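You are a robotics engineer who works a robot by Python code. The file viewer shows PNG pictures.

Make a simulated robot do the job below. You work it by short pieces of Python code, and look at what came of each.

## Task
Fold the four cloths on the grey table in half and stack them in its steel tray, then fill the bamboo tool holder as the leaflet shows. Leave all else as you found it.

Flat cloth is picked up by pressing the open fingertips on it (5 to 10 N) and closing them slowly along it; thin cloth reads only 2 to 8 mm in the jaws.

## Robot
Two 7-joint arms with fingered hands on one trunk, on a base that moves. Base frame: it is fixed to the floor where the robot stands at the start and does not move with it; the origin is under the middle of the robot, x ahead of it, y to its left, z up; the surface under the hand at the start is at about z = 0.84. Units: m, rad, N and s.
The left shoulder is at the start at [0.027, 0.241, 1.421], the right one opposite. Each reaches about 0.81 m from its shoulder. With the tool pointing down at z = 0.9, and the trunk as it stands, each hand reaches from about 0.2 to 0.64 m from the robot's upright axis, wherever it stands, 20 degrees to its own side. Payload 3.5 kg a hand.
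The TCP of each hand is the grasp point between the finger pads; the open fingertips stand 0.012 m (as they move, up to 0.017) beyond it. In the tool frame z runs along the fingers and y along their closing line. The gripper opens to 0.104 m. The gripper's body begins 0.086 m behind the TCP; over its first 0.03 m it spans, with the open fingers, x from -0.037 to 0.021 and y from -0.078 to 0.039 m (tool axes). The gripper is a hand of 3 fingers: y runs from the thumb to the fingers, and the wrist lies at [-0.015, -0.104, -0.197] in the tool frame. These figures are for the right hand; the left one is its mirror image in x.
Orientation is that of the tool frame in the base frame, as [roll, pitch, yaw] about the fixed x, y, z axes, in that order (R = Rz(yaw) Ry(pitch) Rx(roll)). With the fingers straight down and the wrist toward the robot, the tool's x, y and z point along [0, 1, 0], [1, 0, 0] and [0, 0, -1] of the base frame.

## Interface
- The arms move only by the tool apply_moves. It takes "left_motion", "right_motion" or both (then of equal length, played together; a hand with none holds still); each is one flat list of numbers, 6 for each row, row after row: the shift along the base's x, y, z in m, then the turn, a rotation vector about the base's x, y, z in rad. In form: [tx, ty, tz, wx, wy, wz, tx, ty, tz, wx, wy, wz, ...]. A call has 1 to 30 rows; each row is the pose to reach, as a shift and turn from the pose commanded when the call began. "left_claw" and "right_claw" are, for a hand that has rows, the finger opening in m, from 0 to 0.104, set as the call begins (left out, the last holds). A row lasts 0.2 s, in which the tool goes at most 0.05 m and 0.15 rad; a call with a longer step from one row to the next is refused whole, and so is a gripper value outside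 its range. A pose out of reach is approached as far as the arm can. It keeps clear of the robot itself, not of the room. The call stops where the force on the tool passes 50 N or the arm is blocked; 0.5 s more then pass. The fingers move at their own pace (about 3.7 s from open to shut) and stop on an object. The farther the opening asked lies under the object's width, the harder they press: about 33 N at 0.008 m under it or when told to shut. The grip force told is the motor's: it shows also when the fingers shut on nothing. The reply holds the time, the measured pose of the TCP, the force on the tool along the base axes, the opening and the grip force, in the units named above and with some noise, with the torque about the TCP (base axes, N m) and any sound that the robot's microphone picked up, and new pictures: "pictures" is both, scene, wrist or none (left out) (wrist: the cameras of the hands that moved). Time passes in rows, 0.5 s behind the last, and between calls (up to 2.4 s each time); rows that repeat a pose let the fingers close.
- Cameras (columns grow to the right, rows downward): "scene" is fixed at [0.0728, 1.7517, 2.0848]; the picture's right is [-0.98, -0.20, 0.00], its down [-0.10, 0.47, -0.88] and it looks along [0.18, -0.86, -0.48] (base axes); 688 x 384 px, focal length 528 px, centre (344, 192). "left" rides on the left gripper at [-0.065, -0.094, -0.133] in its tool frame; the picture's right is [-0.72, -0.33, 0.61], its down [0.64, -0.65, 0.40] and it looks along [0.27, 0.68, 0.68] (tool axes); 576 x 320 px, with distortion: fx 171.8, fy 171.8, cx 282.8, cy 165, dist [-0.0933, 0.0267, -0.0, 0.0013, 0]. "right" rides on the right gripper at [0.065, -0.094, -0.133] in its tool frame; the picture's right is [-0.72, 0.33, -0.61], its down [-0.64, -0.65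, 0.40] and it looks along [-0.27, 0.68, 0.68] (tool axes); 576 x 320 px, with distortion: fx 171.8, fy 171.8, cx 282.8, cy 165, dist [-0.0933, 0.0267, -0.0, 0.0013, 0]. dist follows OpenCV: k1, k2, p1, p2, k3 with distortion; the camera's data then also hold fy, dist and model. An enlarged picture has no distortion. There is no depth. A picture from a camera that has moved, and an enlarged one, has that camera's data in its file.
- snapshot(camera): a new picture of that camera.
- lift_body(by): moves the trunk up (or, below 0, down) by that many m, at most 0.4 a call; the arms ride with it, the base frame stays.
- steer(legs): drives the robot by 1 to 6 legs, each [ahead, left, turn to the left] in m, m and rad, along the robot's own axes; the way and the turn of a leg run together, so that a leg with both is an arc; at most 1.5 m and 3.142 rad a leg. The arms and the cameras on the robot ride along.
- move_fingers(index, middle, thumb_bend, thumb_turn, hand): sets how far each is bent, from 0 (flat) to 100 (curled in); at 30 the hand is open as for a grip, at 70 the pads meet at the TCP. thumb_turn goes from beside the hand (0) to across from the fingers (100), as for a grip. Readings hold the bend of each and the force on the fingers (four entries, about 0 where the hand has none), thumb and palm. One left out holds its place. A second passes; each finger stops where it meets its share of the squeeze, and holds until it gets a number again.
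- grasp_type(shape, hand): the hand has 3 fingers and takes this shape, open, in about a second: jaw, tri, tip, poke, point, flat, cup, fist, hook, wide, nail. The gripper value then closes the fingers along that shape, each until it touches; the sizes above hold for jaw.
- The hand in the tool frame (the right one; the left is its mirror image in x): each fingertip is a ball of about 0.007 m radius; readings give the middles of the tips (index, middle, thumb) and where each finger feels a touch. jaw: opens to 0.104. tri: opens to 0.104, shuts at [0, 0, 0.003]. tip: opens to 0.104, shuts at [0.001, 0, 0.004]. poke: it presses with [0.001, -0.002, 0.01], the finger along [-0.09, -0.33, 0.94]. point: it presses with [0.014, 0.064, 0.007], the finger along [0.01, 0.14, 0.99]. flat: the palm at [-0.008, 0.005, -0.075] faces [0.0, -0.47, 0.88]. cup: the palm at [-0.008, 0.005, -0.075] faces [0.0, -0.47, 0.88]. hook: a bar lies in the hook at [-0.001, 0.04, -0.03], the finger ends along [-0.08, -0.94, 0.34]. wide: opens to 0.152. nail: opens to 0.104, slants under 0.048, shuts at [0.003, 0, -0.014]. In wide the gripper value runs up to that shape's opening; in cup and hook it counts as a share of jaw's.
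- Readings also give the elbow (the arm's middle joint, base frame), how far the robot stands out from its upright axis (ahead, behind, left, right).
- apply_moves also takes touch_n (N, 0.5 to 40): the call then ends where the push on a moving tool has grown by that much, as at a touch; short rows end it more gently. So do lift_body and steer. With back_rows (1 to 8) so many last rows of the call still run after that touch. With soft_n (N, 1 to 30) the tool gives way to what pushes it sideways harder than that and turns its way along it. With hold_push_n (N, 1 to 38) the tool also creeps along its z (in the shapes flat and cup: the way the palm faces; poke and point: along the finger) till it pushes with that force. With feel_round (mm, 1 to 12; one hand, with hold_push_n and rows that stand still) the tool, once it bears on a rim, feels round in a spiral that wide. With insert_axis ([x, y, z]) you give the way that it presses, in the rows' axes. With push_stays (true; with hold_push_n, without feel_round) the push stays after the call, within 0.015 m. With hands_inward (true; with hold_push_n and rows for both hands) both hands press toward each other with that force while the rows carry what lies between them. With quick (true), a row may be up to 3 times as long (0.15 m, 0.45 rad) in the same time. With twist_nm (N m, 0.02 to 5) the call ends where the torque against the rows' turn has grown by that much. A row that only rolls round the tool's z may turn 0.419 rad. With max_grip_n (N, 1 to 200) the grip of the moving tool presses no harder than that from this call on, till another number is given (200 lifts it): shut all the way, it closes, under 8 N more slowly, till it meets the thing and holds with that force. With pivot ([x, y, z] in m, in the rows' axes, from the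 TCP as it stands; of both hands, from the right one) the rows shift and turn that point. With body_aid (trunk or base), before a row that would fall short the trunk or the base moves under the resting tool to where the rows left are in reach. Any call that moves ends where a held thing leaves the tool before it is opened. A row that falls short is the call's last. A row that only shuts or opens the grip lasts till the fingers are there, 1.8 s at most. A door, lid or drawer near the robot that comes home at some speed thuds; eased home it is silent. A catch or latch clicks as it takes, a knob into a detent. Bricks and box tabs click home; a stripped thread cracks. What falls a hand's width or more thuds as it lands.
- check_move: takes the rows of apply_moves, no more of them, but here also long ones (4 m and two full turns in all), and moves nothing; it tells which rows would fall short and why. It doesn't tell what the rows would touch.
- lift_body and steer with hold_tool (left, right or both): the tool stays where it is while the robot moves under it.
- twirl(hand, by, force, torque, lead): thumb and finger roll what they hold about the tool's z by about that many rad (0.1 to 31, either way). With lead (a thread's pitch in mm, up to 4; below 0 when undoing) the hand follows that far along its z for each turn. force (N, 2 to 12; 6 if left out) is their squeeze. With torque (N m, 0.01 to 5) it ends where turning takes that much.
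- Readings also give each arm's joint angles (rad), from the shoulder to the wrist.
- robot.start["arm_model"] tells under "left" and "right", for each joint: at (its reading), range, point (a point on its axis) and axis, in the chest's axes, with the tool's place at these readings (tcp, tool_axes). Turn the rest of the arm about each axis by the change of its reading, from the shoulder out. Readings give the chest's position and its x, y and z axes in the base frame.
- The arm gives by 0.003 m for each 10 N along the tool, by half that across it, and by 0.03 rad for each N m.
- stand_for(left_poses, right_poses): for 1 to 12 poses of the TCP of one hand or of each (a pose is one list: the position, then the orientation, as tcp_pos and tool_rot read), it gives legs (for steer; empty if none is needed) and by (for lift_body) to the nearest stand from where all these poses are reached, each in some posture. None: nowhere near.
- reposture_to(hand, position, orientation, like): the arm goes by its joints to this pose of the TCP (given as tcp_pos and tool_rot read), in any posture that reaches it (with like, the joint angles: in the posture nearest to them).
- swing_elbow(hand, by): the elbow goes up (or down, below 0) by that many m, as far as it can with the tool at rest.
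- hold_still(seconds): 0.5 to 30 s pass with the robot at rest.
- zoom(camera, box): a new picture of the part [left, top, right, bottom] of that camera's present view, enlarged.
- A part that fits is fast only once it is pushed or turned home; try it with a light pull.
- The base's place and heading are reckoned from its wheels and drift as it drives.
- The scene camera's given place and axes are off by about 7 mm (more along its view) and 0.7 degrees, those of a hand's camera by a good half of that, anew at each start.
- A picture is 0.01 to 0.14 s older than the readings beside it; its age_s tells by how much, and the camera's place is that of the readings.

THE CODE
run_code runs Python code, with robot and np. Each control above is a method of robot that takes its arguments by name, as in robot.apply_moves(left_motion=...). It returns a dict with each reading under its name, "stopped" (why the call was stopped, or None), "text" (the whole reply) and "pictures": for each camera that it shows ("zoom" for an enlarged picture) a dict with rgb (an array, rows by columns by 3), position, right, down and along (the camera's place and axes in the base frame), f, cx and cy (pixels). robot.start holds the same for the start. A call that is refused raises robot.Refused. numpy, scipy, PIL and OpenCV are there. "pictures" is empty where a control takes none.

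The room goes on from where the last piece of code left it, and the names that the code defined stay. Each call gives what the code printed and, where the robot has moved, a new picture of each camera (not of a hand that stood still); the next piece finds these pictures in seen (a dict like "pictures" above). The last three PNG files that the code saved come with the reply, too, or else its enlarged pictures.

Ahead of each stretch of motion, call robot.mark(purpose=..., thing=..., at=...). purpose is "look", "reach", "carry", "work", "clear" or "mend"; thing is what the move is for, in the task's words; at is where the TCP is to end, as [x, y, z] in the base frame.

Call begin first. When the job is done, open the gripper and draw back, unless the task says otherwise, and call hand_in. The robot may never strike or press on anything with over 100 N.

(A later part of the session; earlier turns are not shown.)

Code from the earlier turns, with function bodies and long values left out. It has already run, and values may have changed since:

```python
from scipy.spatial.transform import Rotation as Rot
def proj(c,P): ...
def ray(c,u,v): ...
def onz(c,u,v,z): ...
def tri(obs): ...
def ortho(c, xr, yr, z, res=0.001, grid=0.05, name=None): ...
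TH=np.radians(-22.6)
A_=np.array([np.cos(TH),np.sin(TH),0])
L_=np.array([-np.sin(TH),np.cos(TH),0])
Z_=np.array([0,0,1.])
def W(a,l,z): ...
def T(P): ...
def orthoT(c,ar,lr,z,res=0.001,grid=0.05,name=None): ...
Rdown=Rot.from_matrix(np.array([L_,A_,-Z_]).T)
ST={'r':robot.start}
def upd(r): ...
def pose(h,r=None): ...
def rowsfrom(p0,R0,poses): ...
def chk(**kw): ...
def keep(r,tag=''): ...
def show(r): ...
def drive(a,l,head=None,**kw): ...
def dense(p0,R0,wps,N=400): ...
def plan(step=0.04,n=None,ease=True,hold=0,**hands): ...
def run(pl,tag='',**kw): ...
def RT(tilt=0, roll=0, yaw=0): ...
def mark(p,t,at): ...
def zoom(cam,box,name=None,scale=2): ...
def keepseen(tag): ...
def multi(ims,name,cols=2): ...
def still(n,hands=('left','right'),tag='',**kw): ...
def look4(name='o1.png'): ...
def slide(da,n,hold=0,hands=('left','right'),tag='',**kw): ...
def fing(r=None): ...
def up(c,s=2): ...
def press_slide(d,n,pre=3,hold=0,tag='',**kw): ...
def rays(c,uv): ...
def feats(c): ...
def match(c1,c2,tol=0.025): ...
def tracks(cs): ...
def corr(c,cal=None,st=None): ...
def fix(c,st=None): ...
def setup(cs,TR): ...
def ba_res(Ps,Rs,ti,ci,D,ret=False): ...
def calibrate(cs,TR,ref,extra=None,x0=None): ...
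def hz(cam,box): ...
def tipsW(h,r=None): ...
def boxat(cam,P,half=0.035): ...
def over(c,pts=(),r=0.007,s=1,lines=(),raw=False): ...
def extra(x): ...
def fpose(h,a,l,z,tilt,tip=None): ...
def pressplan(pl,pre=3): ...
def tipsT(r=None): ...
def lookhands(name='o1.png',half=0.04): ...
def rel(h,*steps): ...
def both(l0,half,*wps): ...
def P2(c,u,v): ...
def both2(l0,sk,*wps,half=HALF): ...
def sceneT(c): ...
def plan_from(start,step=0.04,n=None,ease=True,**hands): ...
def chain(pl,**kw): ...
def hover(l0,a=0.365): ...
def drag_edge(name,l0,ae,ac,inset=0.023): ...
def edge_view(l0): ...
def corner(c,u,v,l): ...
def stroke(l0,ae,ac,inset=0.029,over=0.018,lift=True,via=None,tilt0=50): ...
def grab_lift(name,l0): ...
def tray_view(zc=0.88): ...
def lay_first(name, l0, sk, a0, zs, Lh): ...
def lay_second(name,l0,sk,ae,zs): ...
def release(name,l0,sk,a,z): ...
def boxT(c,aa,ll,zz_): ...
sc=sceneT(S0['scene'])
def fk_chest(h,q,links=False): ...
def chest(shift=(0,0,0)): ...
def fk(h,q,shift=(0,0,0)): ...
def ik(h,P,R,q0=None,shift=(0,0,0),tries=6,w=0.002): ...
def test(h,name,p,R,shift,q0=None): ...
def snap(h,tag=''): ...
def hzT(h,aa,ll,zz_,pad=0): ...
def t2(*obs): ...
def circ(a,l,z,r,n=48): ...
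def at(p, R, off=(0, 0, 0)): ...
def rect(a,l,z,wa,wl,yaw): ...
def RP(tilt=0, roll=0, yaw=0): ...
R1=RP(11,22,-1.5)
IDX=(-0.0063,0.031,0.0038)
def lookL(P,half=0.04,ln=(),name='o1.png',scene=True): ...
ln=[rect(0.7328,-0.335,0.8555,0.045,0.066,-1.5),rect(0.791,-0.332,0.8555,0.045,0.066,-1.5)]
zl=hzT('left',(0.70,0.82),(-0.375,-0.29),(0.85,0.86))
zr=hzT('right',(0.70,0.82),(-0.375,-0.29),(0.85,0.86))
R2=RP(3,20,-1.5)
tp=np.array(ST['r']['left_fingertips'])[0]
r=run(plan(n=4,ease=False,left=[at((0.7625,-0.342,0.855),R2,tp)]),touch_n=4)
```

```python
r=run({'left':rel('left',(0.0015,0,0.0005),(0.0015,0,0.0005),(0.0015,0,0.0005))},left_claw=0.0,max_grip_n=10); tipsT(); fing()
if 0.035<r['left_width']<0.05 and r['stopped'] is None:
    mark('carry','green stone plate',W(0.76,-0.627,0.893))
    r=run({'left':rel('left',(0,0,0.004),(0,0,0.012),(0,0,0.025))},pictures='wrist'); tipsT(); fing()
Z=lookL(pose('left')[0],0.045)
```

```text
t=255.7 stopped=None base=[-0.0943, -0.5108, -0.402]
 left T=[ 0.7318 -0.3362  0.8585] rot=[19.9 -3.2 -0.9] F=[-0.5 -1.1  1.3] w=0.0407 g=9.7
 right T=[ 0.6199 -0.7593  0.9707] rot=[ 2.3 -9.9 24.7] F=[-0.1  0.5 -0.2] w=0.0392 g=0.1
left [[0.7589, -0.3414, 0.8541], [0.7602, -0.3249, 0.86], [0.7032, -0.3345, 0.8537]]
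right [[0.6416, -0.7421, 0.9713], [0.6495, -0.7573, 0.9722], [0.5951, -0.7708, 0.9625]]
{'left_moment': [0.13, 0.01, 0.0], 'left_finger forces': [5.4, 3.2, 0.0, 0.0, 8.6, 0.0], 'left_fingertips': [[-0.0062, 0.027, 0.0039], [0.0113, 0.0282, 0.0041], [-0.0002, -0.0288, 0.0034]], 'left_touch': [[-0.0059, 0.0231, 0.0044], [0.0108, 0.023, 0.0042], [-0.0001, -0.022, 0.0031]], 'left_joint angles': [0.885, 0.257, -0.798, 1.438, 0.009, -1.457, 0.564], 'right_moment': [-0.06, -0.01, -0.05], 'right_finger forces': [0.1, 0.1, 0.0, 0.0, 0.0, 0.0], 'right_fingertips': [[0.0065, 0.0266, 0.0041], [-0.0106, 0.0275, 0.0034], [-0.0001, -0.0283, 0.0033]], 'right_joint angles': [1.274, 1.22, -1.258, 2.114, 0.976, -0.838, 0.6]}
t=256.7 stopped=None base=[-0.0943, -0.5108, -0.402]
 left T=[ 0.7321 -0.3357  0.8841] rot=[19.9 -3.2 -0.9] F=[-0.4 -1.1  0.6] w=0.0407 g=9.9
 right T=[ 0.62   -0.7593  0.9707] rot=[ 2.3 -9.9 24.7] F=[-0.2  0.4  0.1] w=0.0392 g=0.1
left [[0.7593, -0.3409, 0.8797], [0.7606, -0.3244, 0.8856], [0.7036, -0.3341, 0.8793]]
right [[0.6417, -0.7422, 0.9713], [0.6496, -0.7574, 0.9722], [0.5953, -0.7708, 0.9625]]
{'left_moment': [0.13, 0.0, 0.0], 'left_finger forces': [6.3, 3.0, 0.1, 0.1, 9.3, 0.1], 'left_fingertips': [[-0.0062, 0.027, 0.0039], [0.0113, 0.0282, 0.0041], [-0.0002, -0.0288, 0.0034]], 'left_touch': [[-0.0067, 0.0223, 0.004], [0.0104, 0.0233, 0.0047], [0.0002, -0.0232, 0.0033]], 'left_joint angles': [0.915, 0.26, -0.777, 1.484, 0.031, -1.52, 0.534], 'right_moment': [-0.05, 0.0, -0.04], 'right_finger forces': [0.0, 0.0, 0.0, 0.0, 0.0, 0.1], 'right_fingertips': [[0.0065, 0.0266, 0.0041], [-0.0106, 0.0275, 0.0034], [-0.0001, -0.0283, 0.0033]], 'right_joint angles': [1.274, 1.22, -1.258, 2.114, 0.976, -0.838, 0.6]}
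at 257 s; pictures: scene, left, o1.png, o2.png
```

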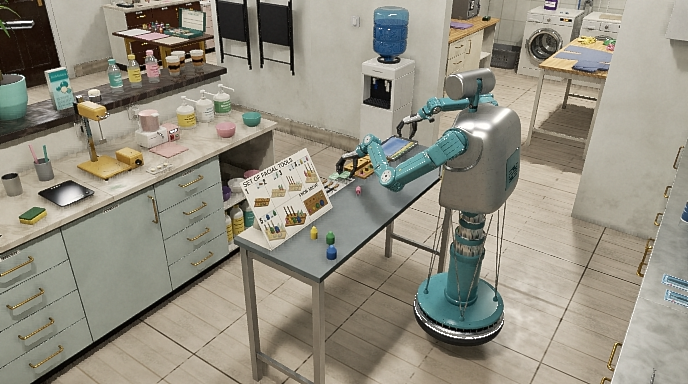

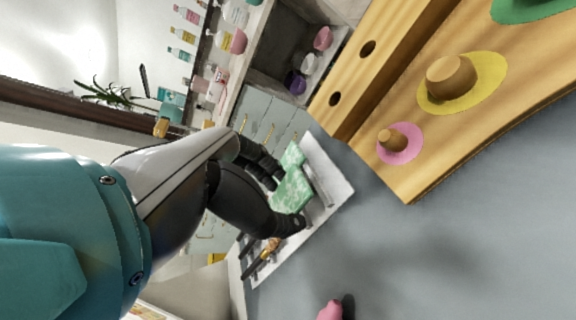

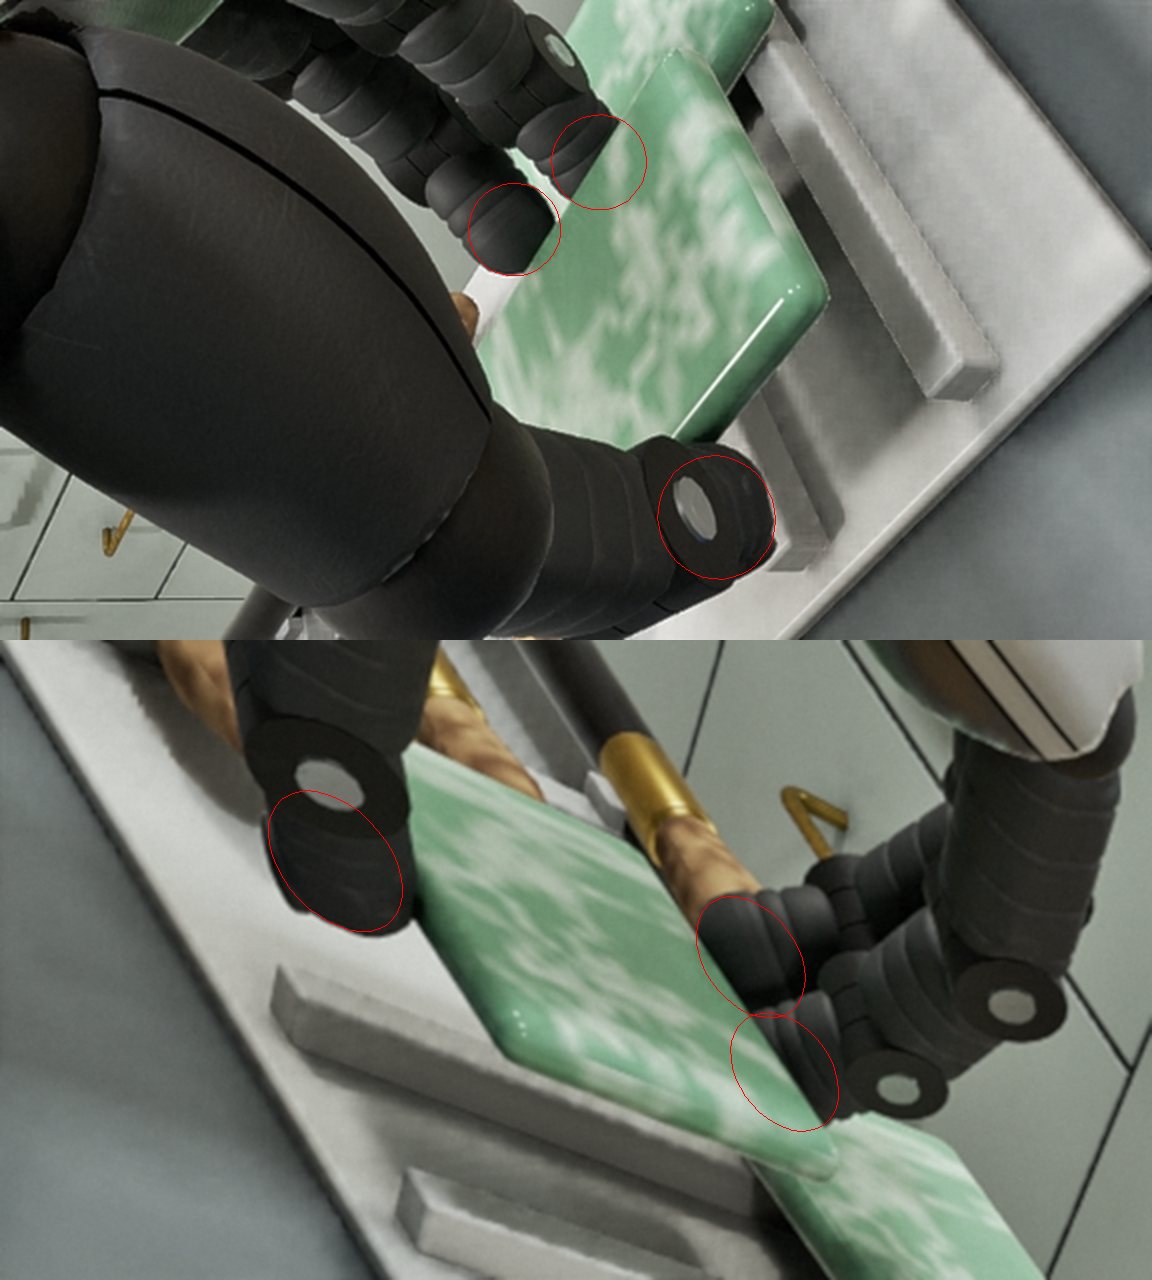

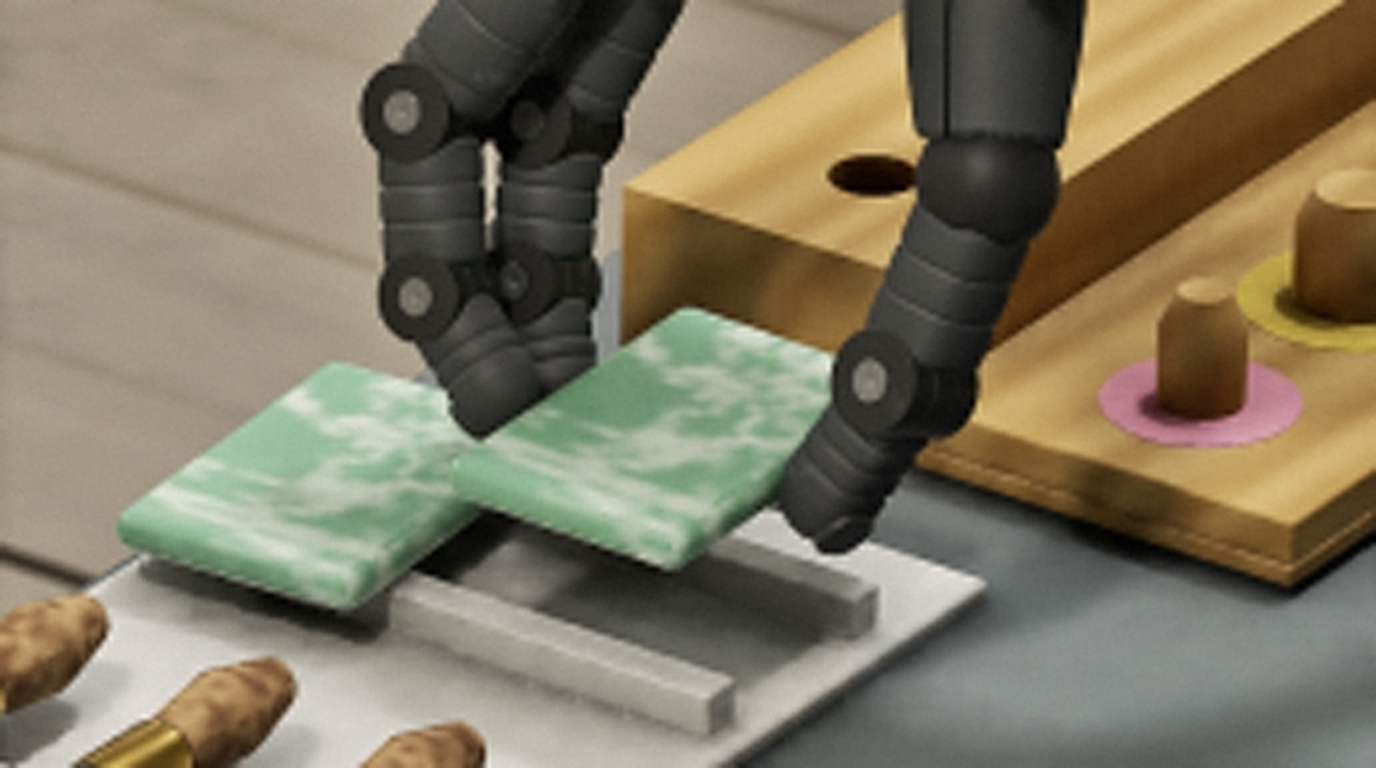

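```python
RTb=Rot.from_euler('z',TH)   # table axes -> base
def objpose(c,R): return (W(*c),RTb*R)
def inhand(h,ob,hp=None):
    p,R=hp or pose(h); return (R.inv().apply(ob[0]-p),R.inv()*ob[1])
def tcp_for(ob,ih):
    R=ob[1]*ih[1].inv(); return (ob[0]-R.apply(ih[0]),R)
def held(h,ih):
    p,R=pose(h); return (p+R.apply(ih[0]),R*ih[1])
def boxlines(ob,dims):
    d=np.array(dims)/2; out=[]
    for s in(-1,1): out.append([ob[0]+ob[1].apply(d*[x,y,s]) for x,y in((-1,-1),(-1,1),(1,1),(1,-1),(-1,-1))])
    return out
E=lambda yaw=0,roll=0,tilt=0: Rot.from_euler('z',yaw,degrees=True)*Rot.from_euler('y',-tilt,degrees=True)*Rot.from_euler('x',roll,degrees=True)
PD=(0.044,0.066,0.006)
IH=inhand('left',objpose((0.7322,-0.3345,0.8811),E(-1.5)))
SLOT=[(0.7606,-0.5818),(0.760,-0.6275)]
s=SLOT[1]
pl=plan(step=0.03,left=[tcp_for(objpose((0.738,-0.37,0.925),E(-1.5,-15)),IH),tcp_for(objpose((0.752,-0.53,0.945),E(-1.8,-70)),IH),tcp_for(objpose((s[0],s[1]+0.008,0.93),E(-1.8,-90)),IH),tcp_for(objpose((*s,0.912),E(-1.8,-90)),IH)])
print(len(pl['left'])); rr=chk(**pl)
multi([over(Z[h],lines=boxlines(held('left',IH),PD),s=2) for h in('left','right')],'o1.png',cols=1)
```

```text
21
every row is in reach
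left fingertips at the last pose, as now bent (base frame): [[0.484, -0.884, 0.917], [0.487, -0.879, 0.901], [0.434, -0.861, 0.912]]
at 257 s; pictures: scene, o1.png
```

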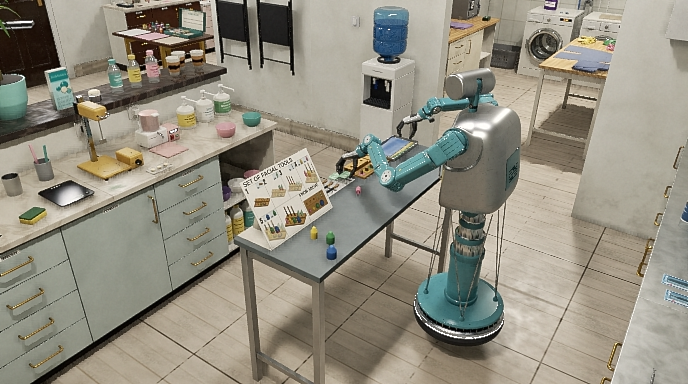

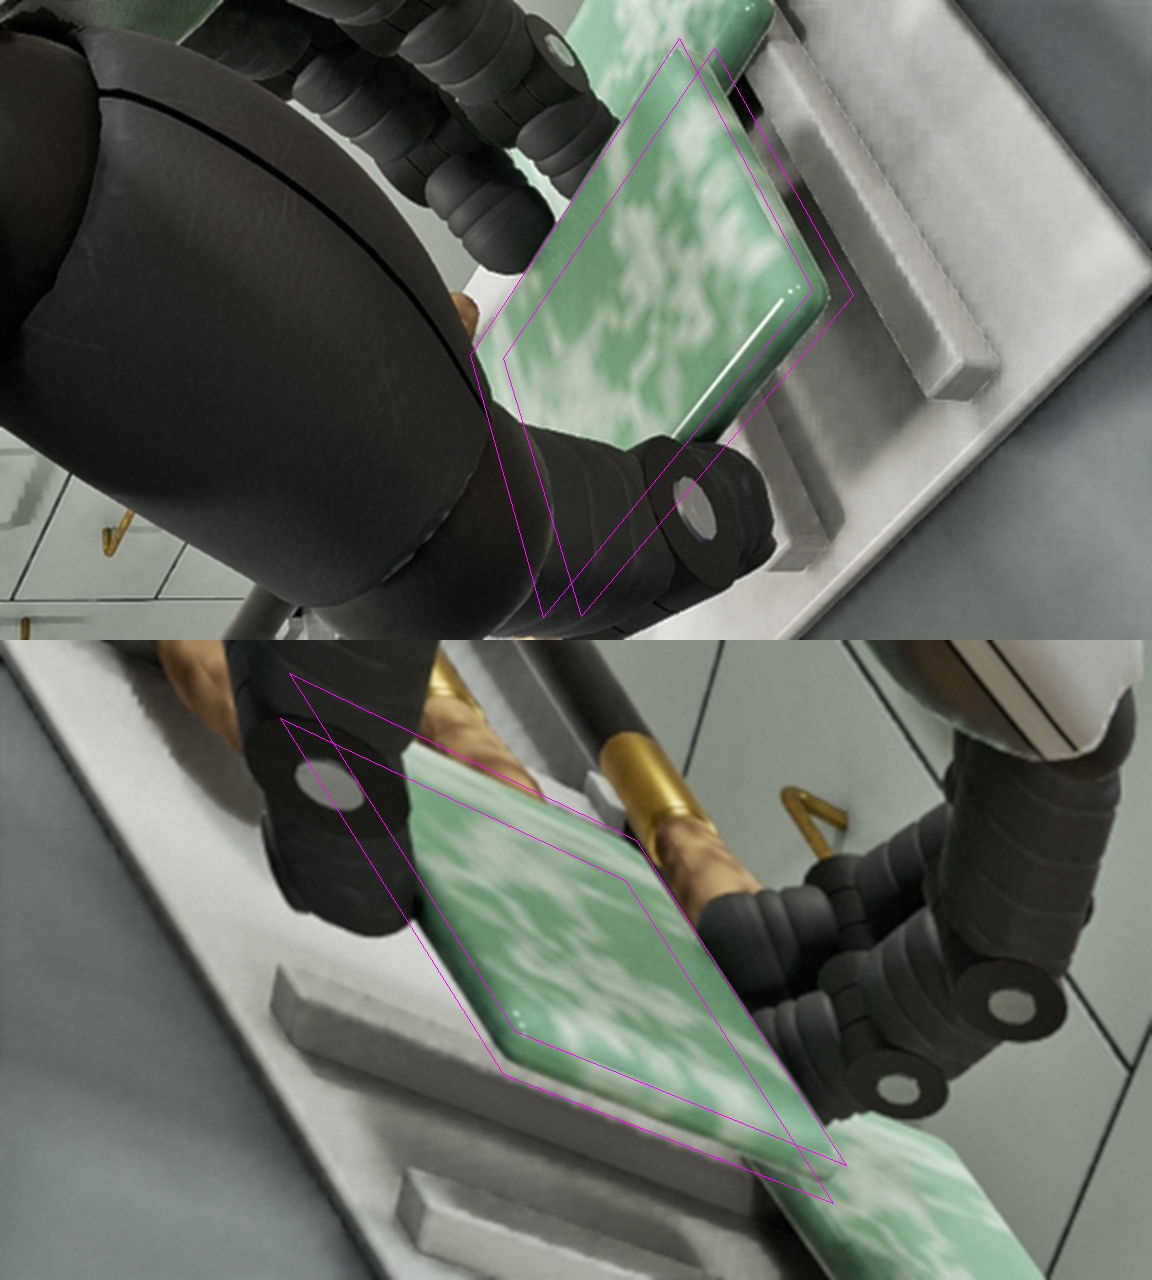

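```python
pl=plan(step=0.03,left=[tcp_for(objpose((0.738,-0.365,0.93),E(-1.5,-15)),IH),tcp_for(objpose((0.752,-0.53,0.955),E(-1.8,-70)),IH),tcp_for(objpose((s[0],s[1]+0.006,0.938),E(-1.8,-90)),IH),tcp_for(objpose((*s,0.916),E(-1.8,-90)),IH)])
r=run(pl,pictures='wrist'); fing()
def slotlines(s): return [rect(s[0],s[1],0.8655,0.048,0.0102,-1.8)]
Z=lookL(W(s[0],s[1],0.895),0.05,boxlines(held('left',IH),PD)+slotlines(s))
print(T(held('left',IH)[0]))
```

```text
t=261.4 stopped=None base=[-0.0943, -0.5109, -0.402]
 left T=[ 0.7599 -0.625   0.9173] rot=[-70.3  -0.5   1.2] F=[ 5.6  3.1 -3.5] w=0.0407 g=9.9
 right T=[ 0.62   -0.7592  0.9707] rot=[ 2.3 -9.9 24.7] F=[-0.1 -0.  -0.8] w=0.0392 g=0.0
{'left_moment': [-0.45, 0.15, -0.83], 'left_finger forces': [6.2, 3.1, 0.0, 0.1, 9.3, 0.0], 'left_fingertips': [[-0.0062, 0.027, 0.0039], [0.0113, 0.0282, 0.0041], [-0.0002, -0.0288, 0.0034]], 'left_touch': [[-0.0051, 0.0213, 0.0041], [0.0108, 0.0233, 0.0039], [-0.0009, -0.0225, 0.0026]], 'left_joint angles': [0.918, -0.023, -0.735, 0.902, 1.319, -0.391, 0.478], 'right_moment': [0.02, -0.08, -0.02], 'right_finger forces': [0.1, 0.1, 0.0, 0.0, 0.1, 0.0], 'right_fingertips': [[0.0065, 0.0266, 0.0041], [-0.0106, 0.0275, 0.0034], [-0.0001, -0.0283, 0.0033]], 'right_joint angles': [1.274, 1.22, -1.258, 2.114, 0.976, -0.838, 0.6]}
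[ 0.75985559 -0.62795997  0.91608735]
at 261 s; pictures: scene, left, o1.png, o2.png
```

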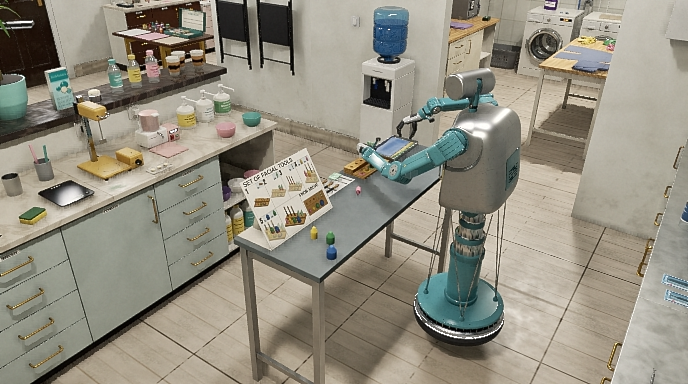

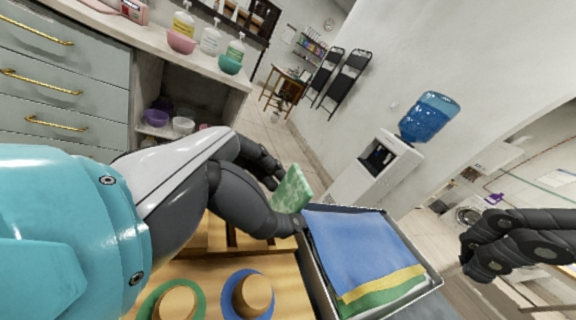

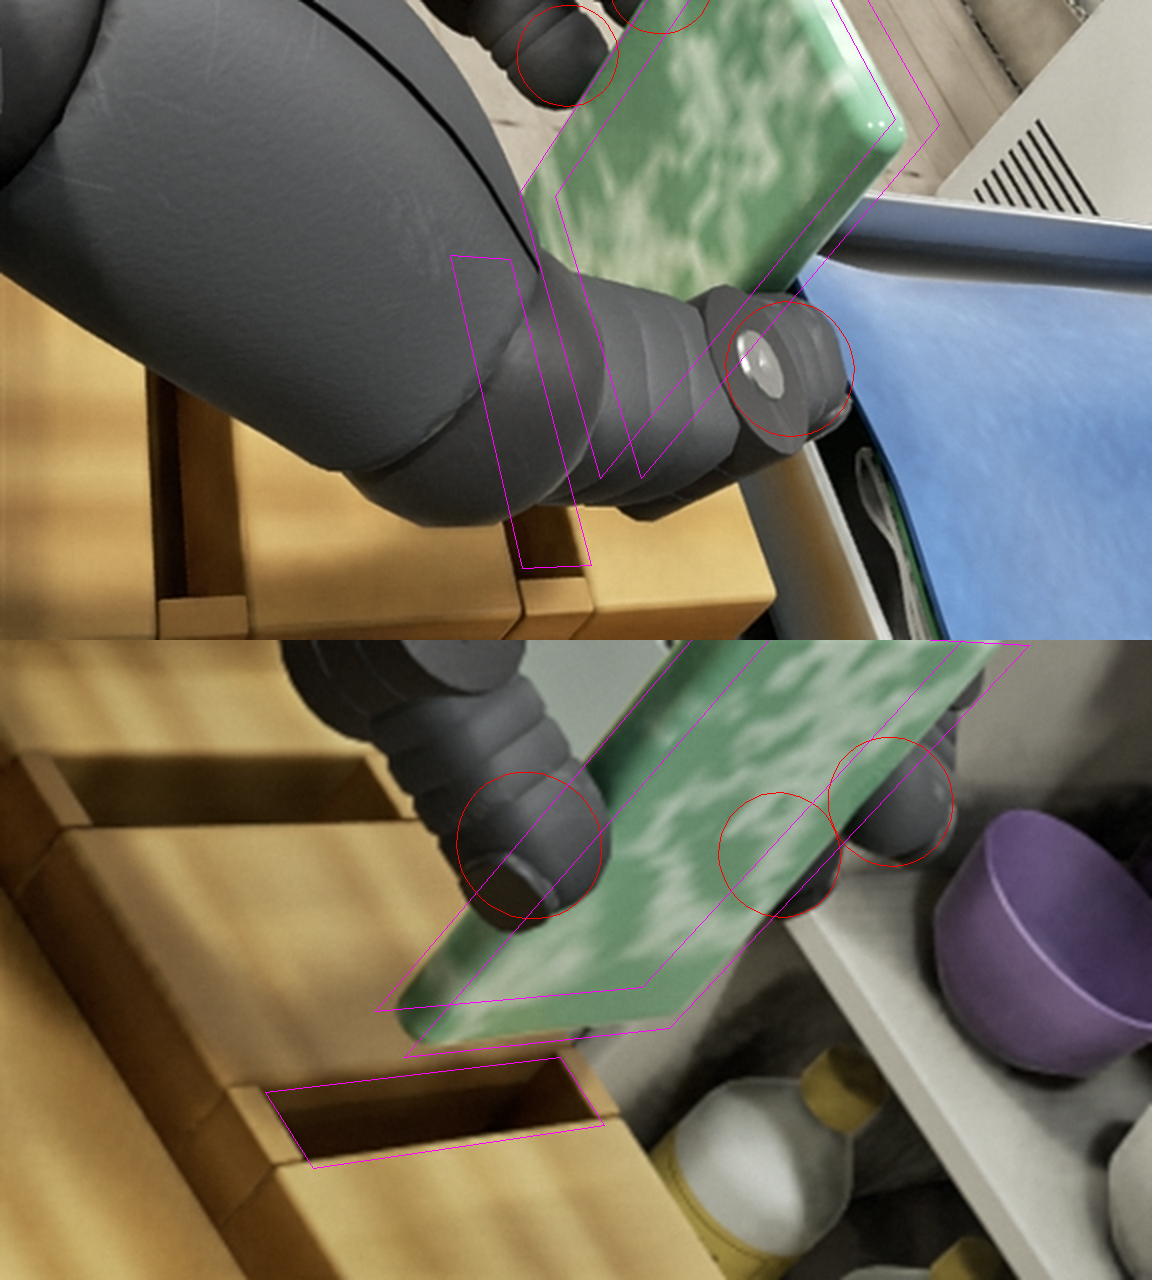

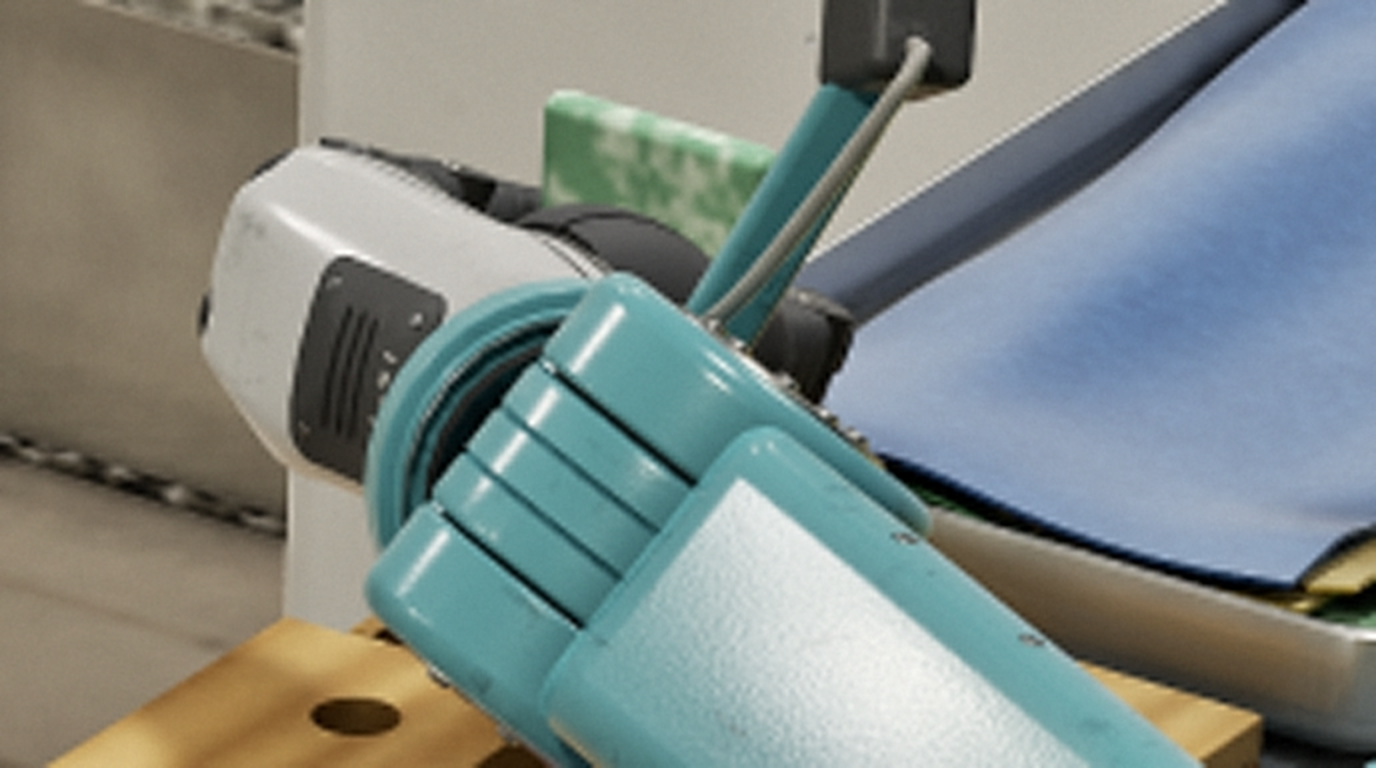

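```python
s=(0.7596,-0.6272)
pl=plan(n=5,ease=False,left=[tcp_for(objpose((*s,0.90),E(-1.8,-90)),IH),tcp_for(objpose((*s,0.884),E(-1.8,-90)),IH)])
r=run(pl,touch_n=3.5,pictures='wrist'); fing(); print(T(held('left',IH)[0]))
Z=lookL(W(s[0],s[1],0.88),0.045,boxlines(held('left',IH),PD)+slotlines(s))
```

```text
t=263.2 stopped=None base=[-0.0943, -0.5108, -0.402]
 left T=[ 0.7598 -0.6244  0.8852] rot=[-70.   -0.6   1.1] F=[ 5.4  2.7 -3.6] w=0.0400 g=9.8
 right T=[ 0.62   -0.7592  0.9706] rot=[ 2.3 -9.9 24.7] F=[-0.3 -0.2 -0.3] w=0.0392 g=0.1
{'left_moment': [-0.47, 0.14, -0.77], 'left_finger forces': [5.8, 3.2, 0.0, 0.0, 9.0, 0.1], 'left_fingertips': [[-0.0062, 0.027, 0.0039], [0.0113, 0.0282, 0.0041], [-0.0002, -0.0288, 0.0034]], 'left_touch': [[-0.0055, 0.0215, 0.0049], [0.0111, 0.0228, 0.0049], [0.0005, -0.0216, 0.0041]], 'left_joint angles': [0.93, -0.051, -0.773, 0.752, 1.637, -0.342, 0.152], 'right_moment': [0.02, -0.08, -0.01], 'right_finger forces': [0.1, 0.0, 0.0, 0.0, 0.0, 0.0], 'right_fingertips': [[0.0065, 0.0266, 0.0041], [-0.0106, 0.0275, 0.0034], [-0.0001, -0.0283, 0.0033]], 'right_joint angles': [1.274, 1.22, -1.258, 2.114, 0.976, -0.838, 0.6]}
[ 0.75971834 -0.62736144  0.88397211]
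at 263 s; pictures: scene, left, o1.png, o2.png
```

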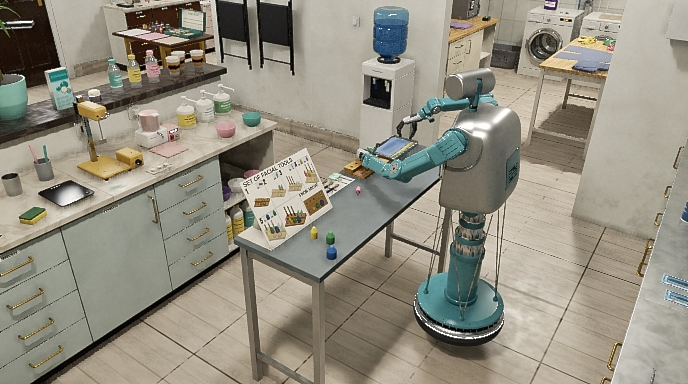

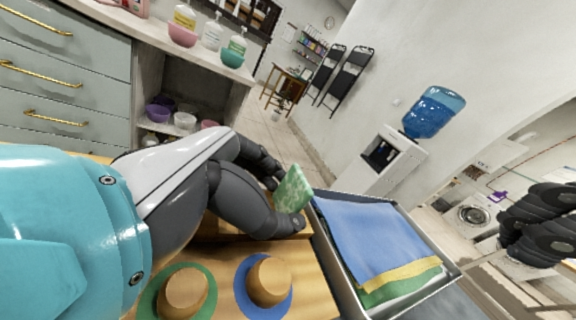

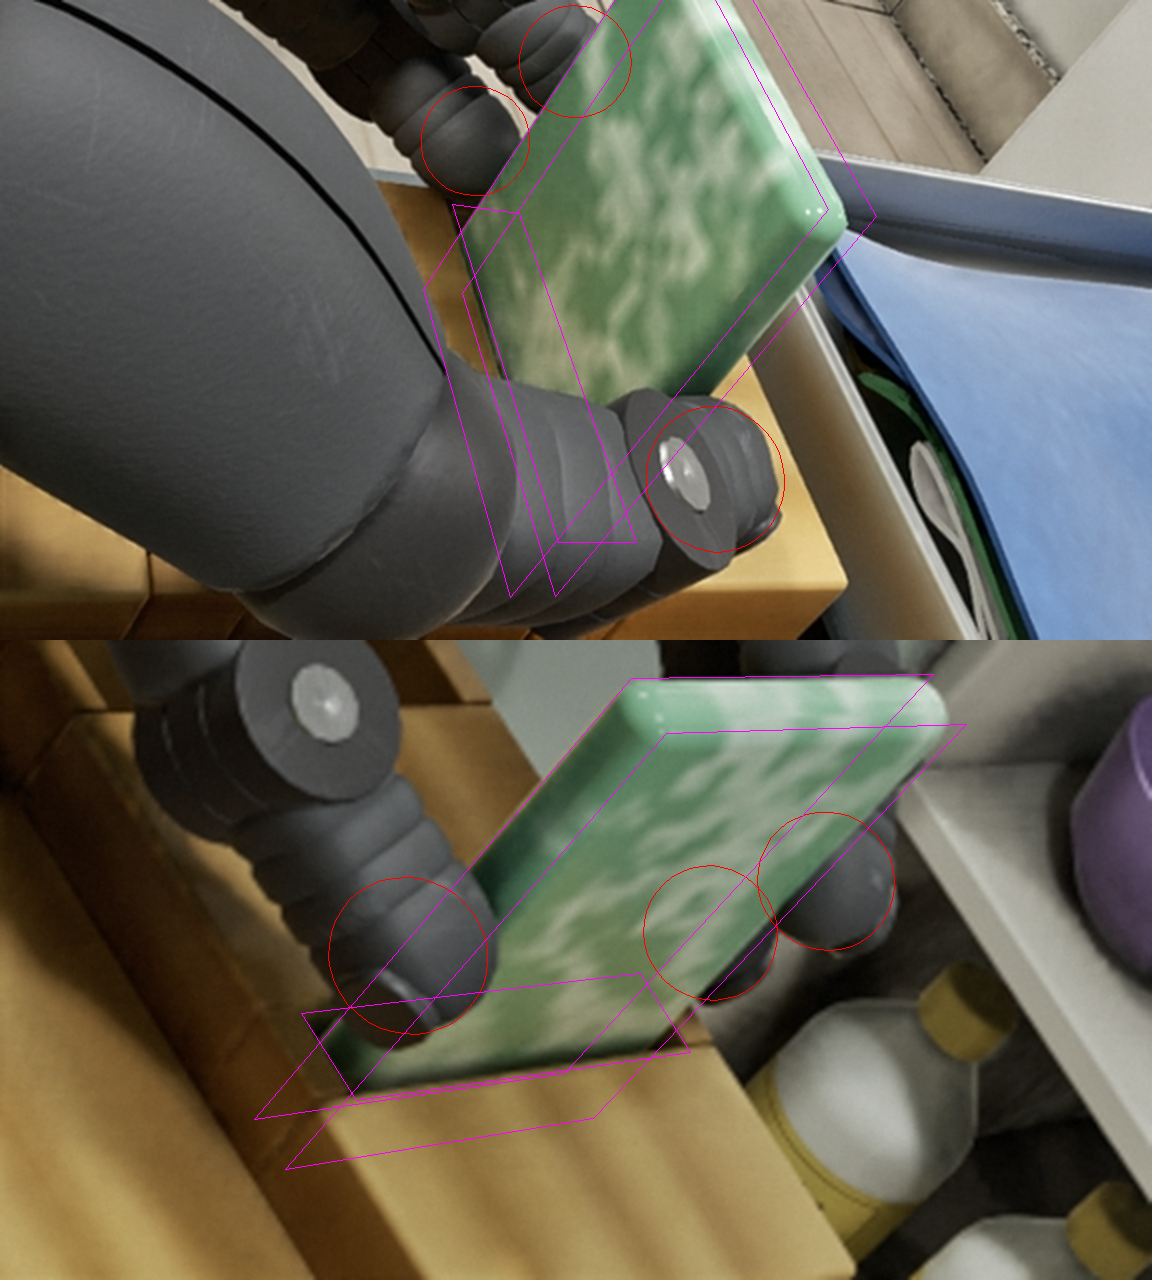

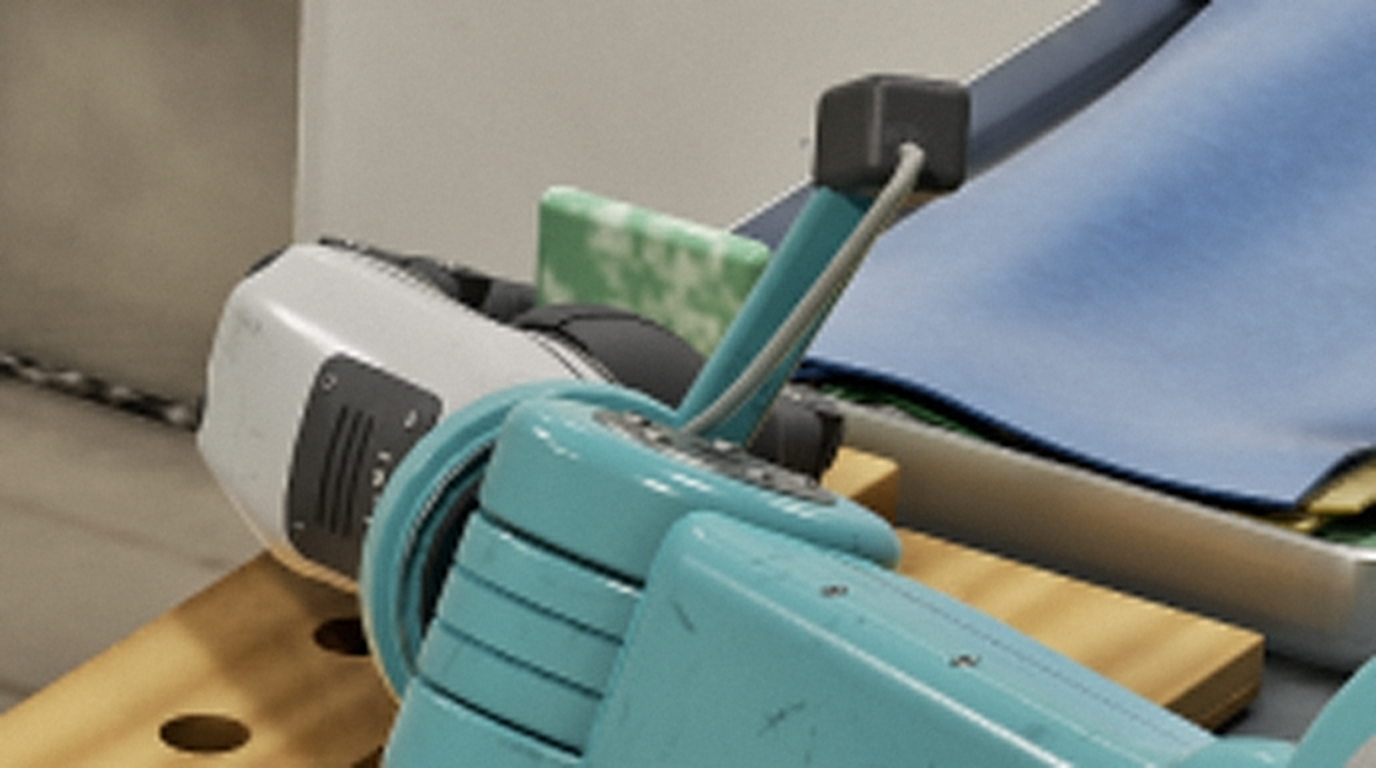

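```python
mark('clear','green stone plate',W(0.76,-0.58,0.93))
r=still(2,hands=('left',),left_claw=0.058)
p,R=pose('left')
Rk=RP(2,20,-1.5); THB=(0,-0.036,0.0033)
hv=at((0.7925-0.036,-0.343,0.888),Rk,THB)
pl=plan(n=3,ease=False,left=[(p+W(0,0.022,0.022),R)])
r=run(pl); 
mark('reach','green stone plate',at((0.7925-0.036,-0.343,0.8555),Rk,THB)[0])
pl=plan(step=0.035,left=[(W(0.765,-0.54,0.945),RP(2,-50,-1.5)),(W(0.783,-0.385,0.935),RP(2,8,-1.5)),hv])
r=run(pl,pictures='wrist'); tipsT()
ln=[rect(0.7925,-0.332,0.8555,0.044,0.066,-1.5)]
Z=lookL(W(0.79,-0.335,0.865),0.05,ln,scene=False)
zr=hzT('right',(0.73,0.79),(-0.65,-0.57),(0.86,0.92))
over(zr,lines=boxlines(objpose((*SLOT[1],0.878),E(-1.8,-90)),PD),s=2).save('o2.png')
```

```text
t=264.8 stopped=None base=[-0.0943, -0.5108, -0.402]
 left T=[ 0.7597 -0.6243  0.8851] rot=[-70.   -0.6   1.1] F=[ 5.3  2.6 -2.8] w=0.0573 g=0.1
 right T=[ 0.62   -0.7592  0.9707] rot=[ 2.3 -9.9 24.7] F=[-0.1 -0.2 -0.7] w=0.0392 g=0.0
t=266.2 stopped=None base=[-0.0943, -0.5108, -0.402]
 left T=[ 0.7602 -0.6023  0.9068] rot=[-69.9  -0.6   1.1] F=[ 5.7  2.7 -3.6] w=0.0573 g=0.1
 right T=[ 0.6199 -0.7594  0.9706] rot=[ 2.3 -9.9 24.7] F=[ 0.3  0.4 -0.3] w=0.0392 g=0.0
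t=270.2 stopped=None base=[-0.0943, -0.5109, -0.402]
 left T=[ 0.7927 -0.3449  0.8923] rot=[20.1 -2.3 -1.4] F=[-0.6 -1.2  1.8] w=0.0573 g=0.0
 right T=[ 0.6201 -0.7594  0.9706] rot=[ 2.3 -9.9 24.7] F=[ 1.  -0.   0.3] w=0.0392 g=0.0
left [[0.8288, -0.35, 0.8882], [0.8286, -0.3342, 0.8938], [0.7561, -0.3428, 0.8883]]
right [[0.6418, -0.7423, 0.9712], [0.6496, -0.7575, 0.9721], [0.5953, -0.7709, 0.9624]]
at 270 s; pictures: scene, left, o1.png, o2.png
```

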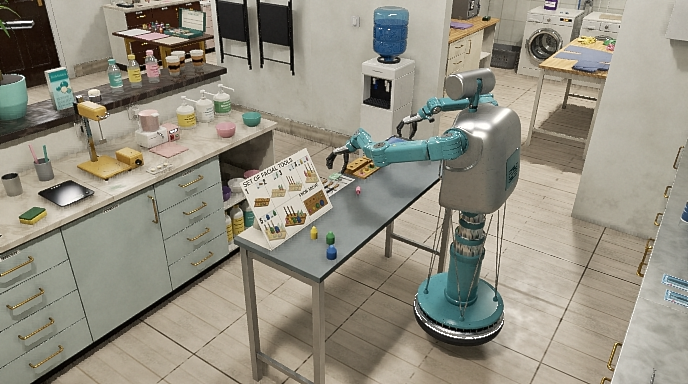

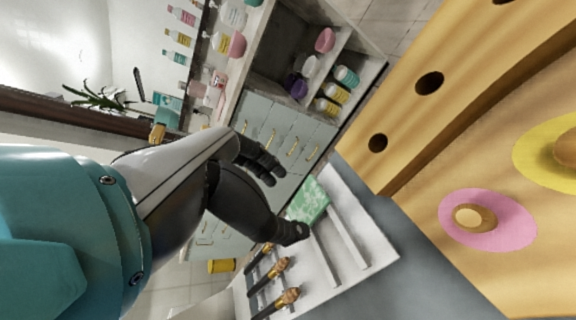

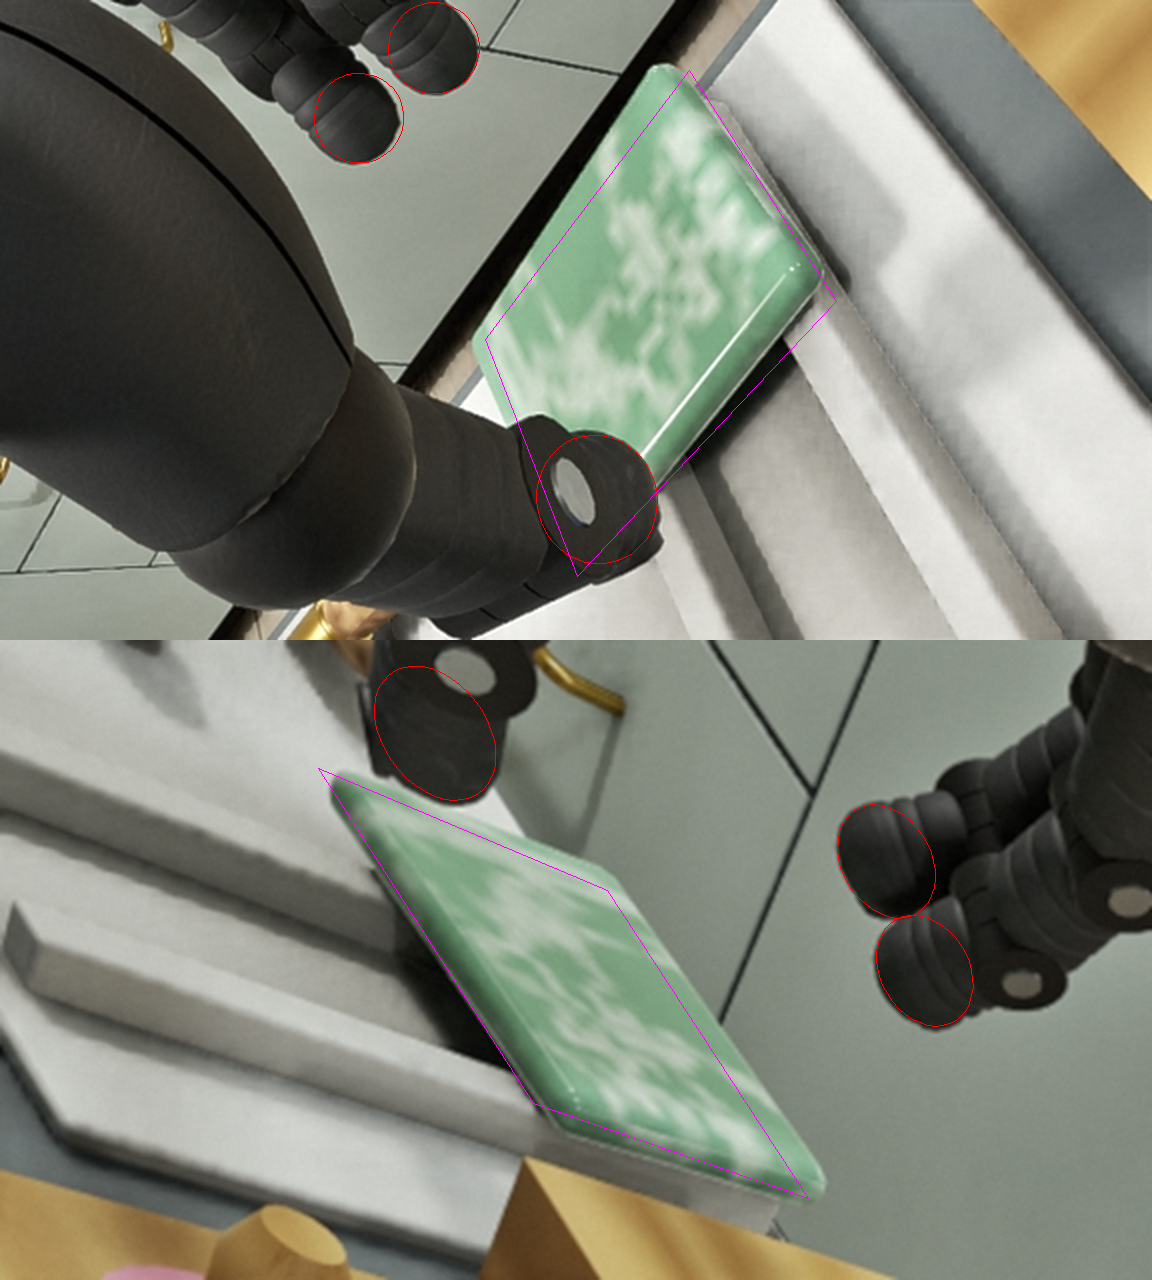

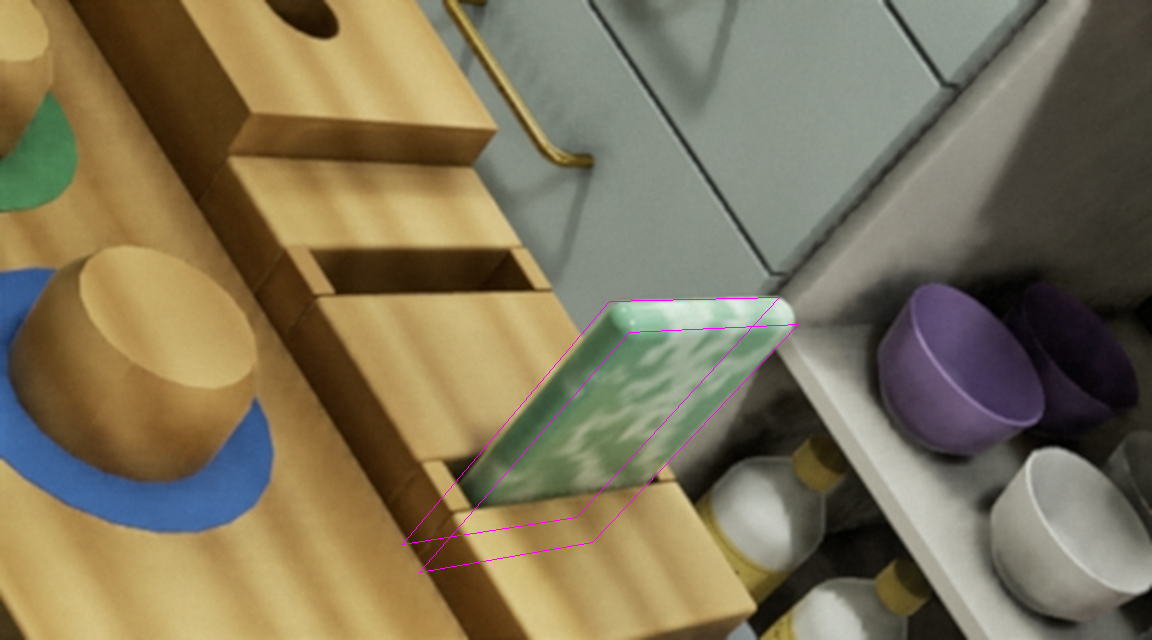

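```python
multi([orthoT(fix(Z[h]),(0.755,0.835),(-0.385,-0.28),0.8555,0.00017,0.01) for h in ('left','right')],'o1.png')
ln=boxlines(objpose((0.7945,-0.331,0.8555),E(0.5)),PD)
multi([over(Z[h],lines=ln,s=2) for h in('left','right')],'o2.png',cols=1)
```

```text
at 270 s; pictures: o1.png, o2.png
```

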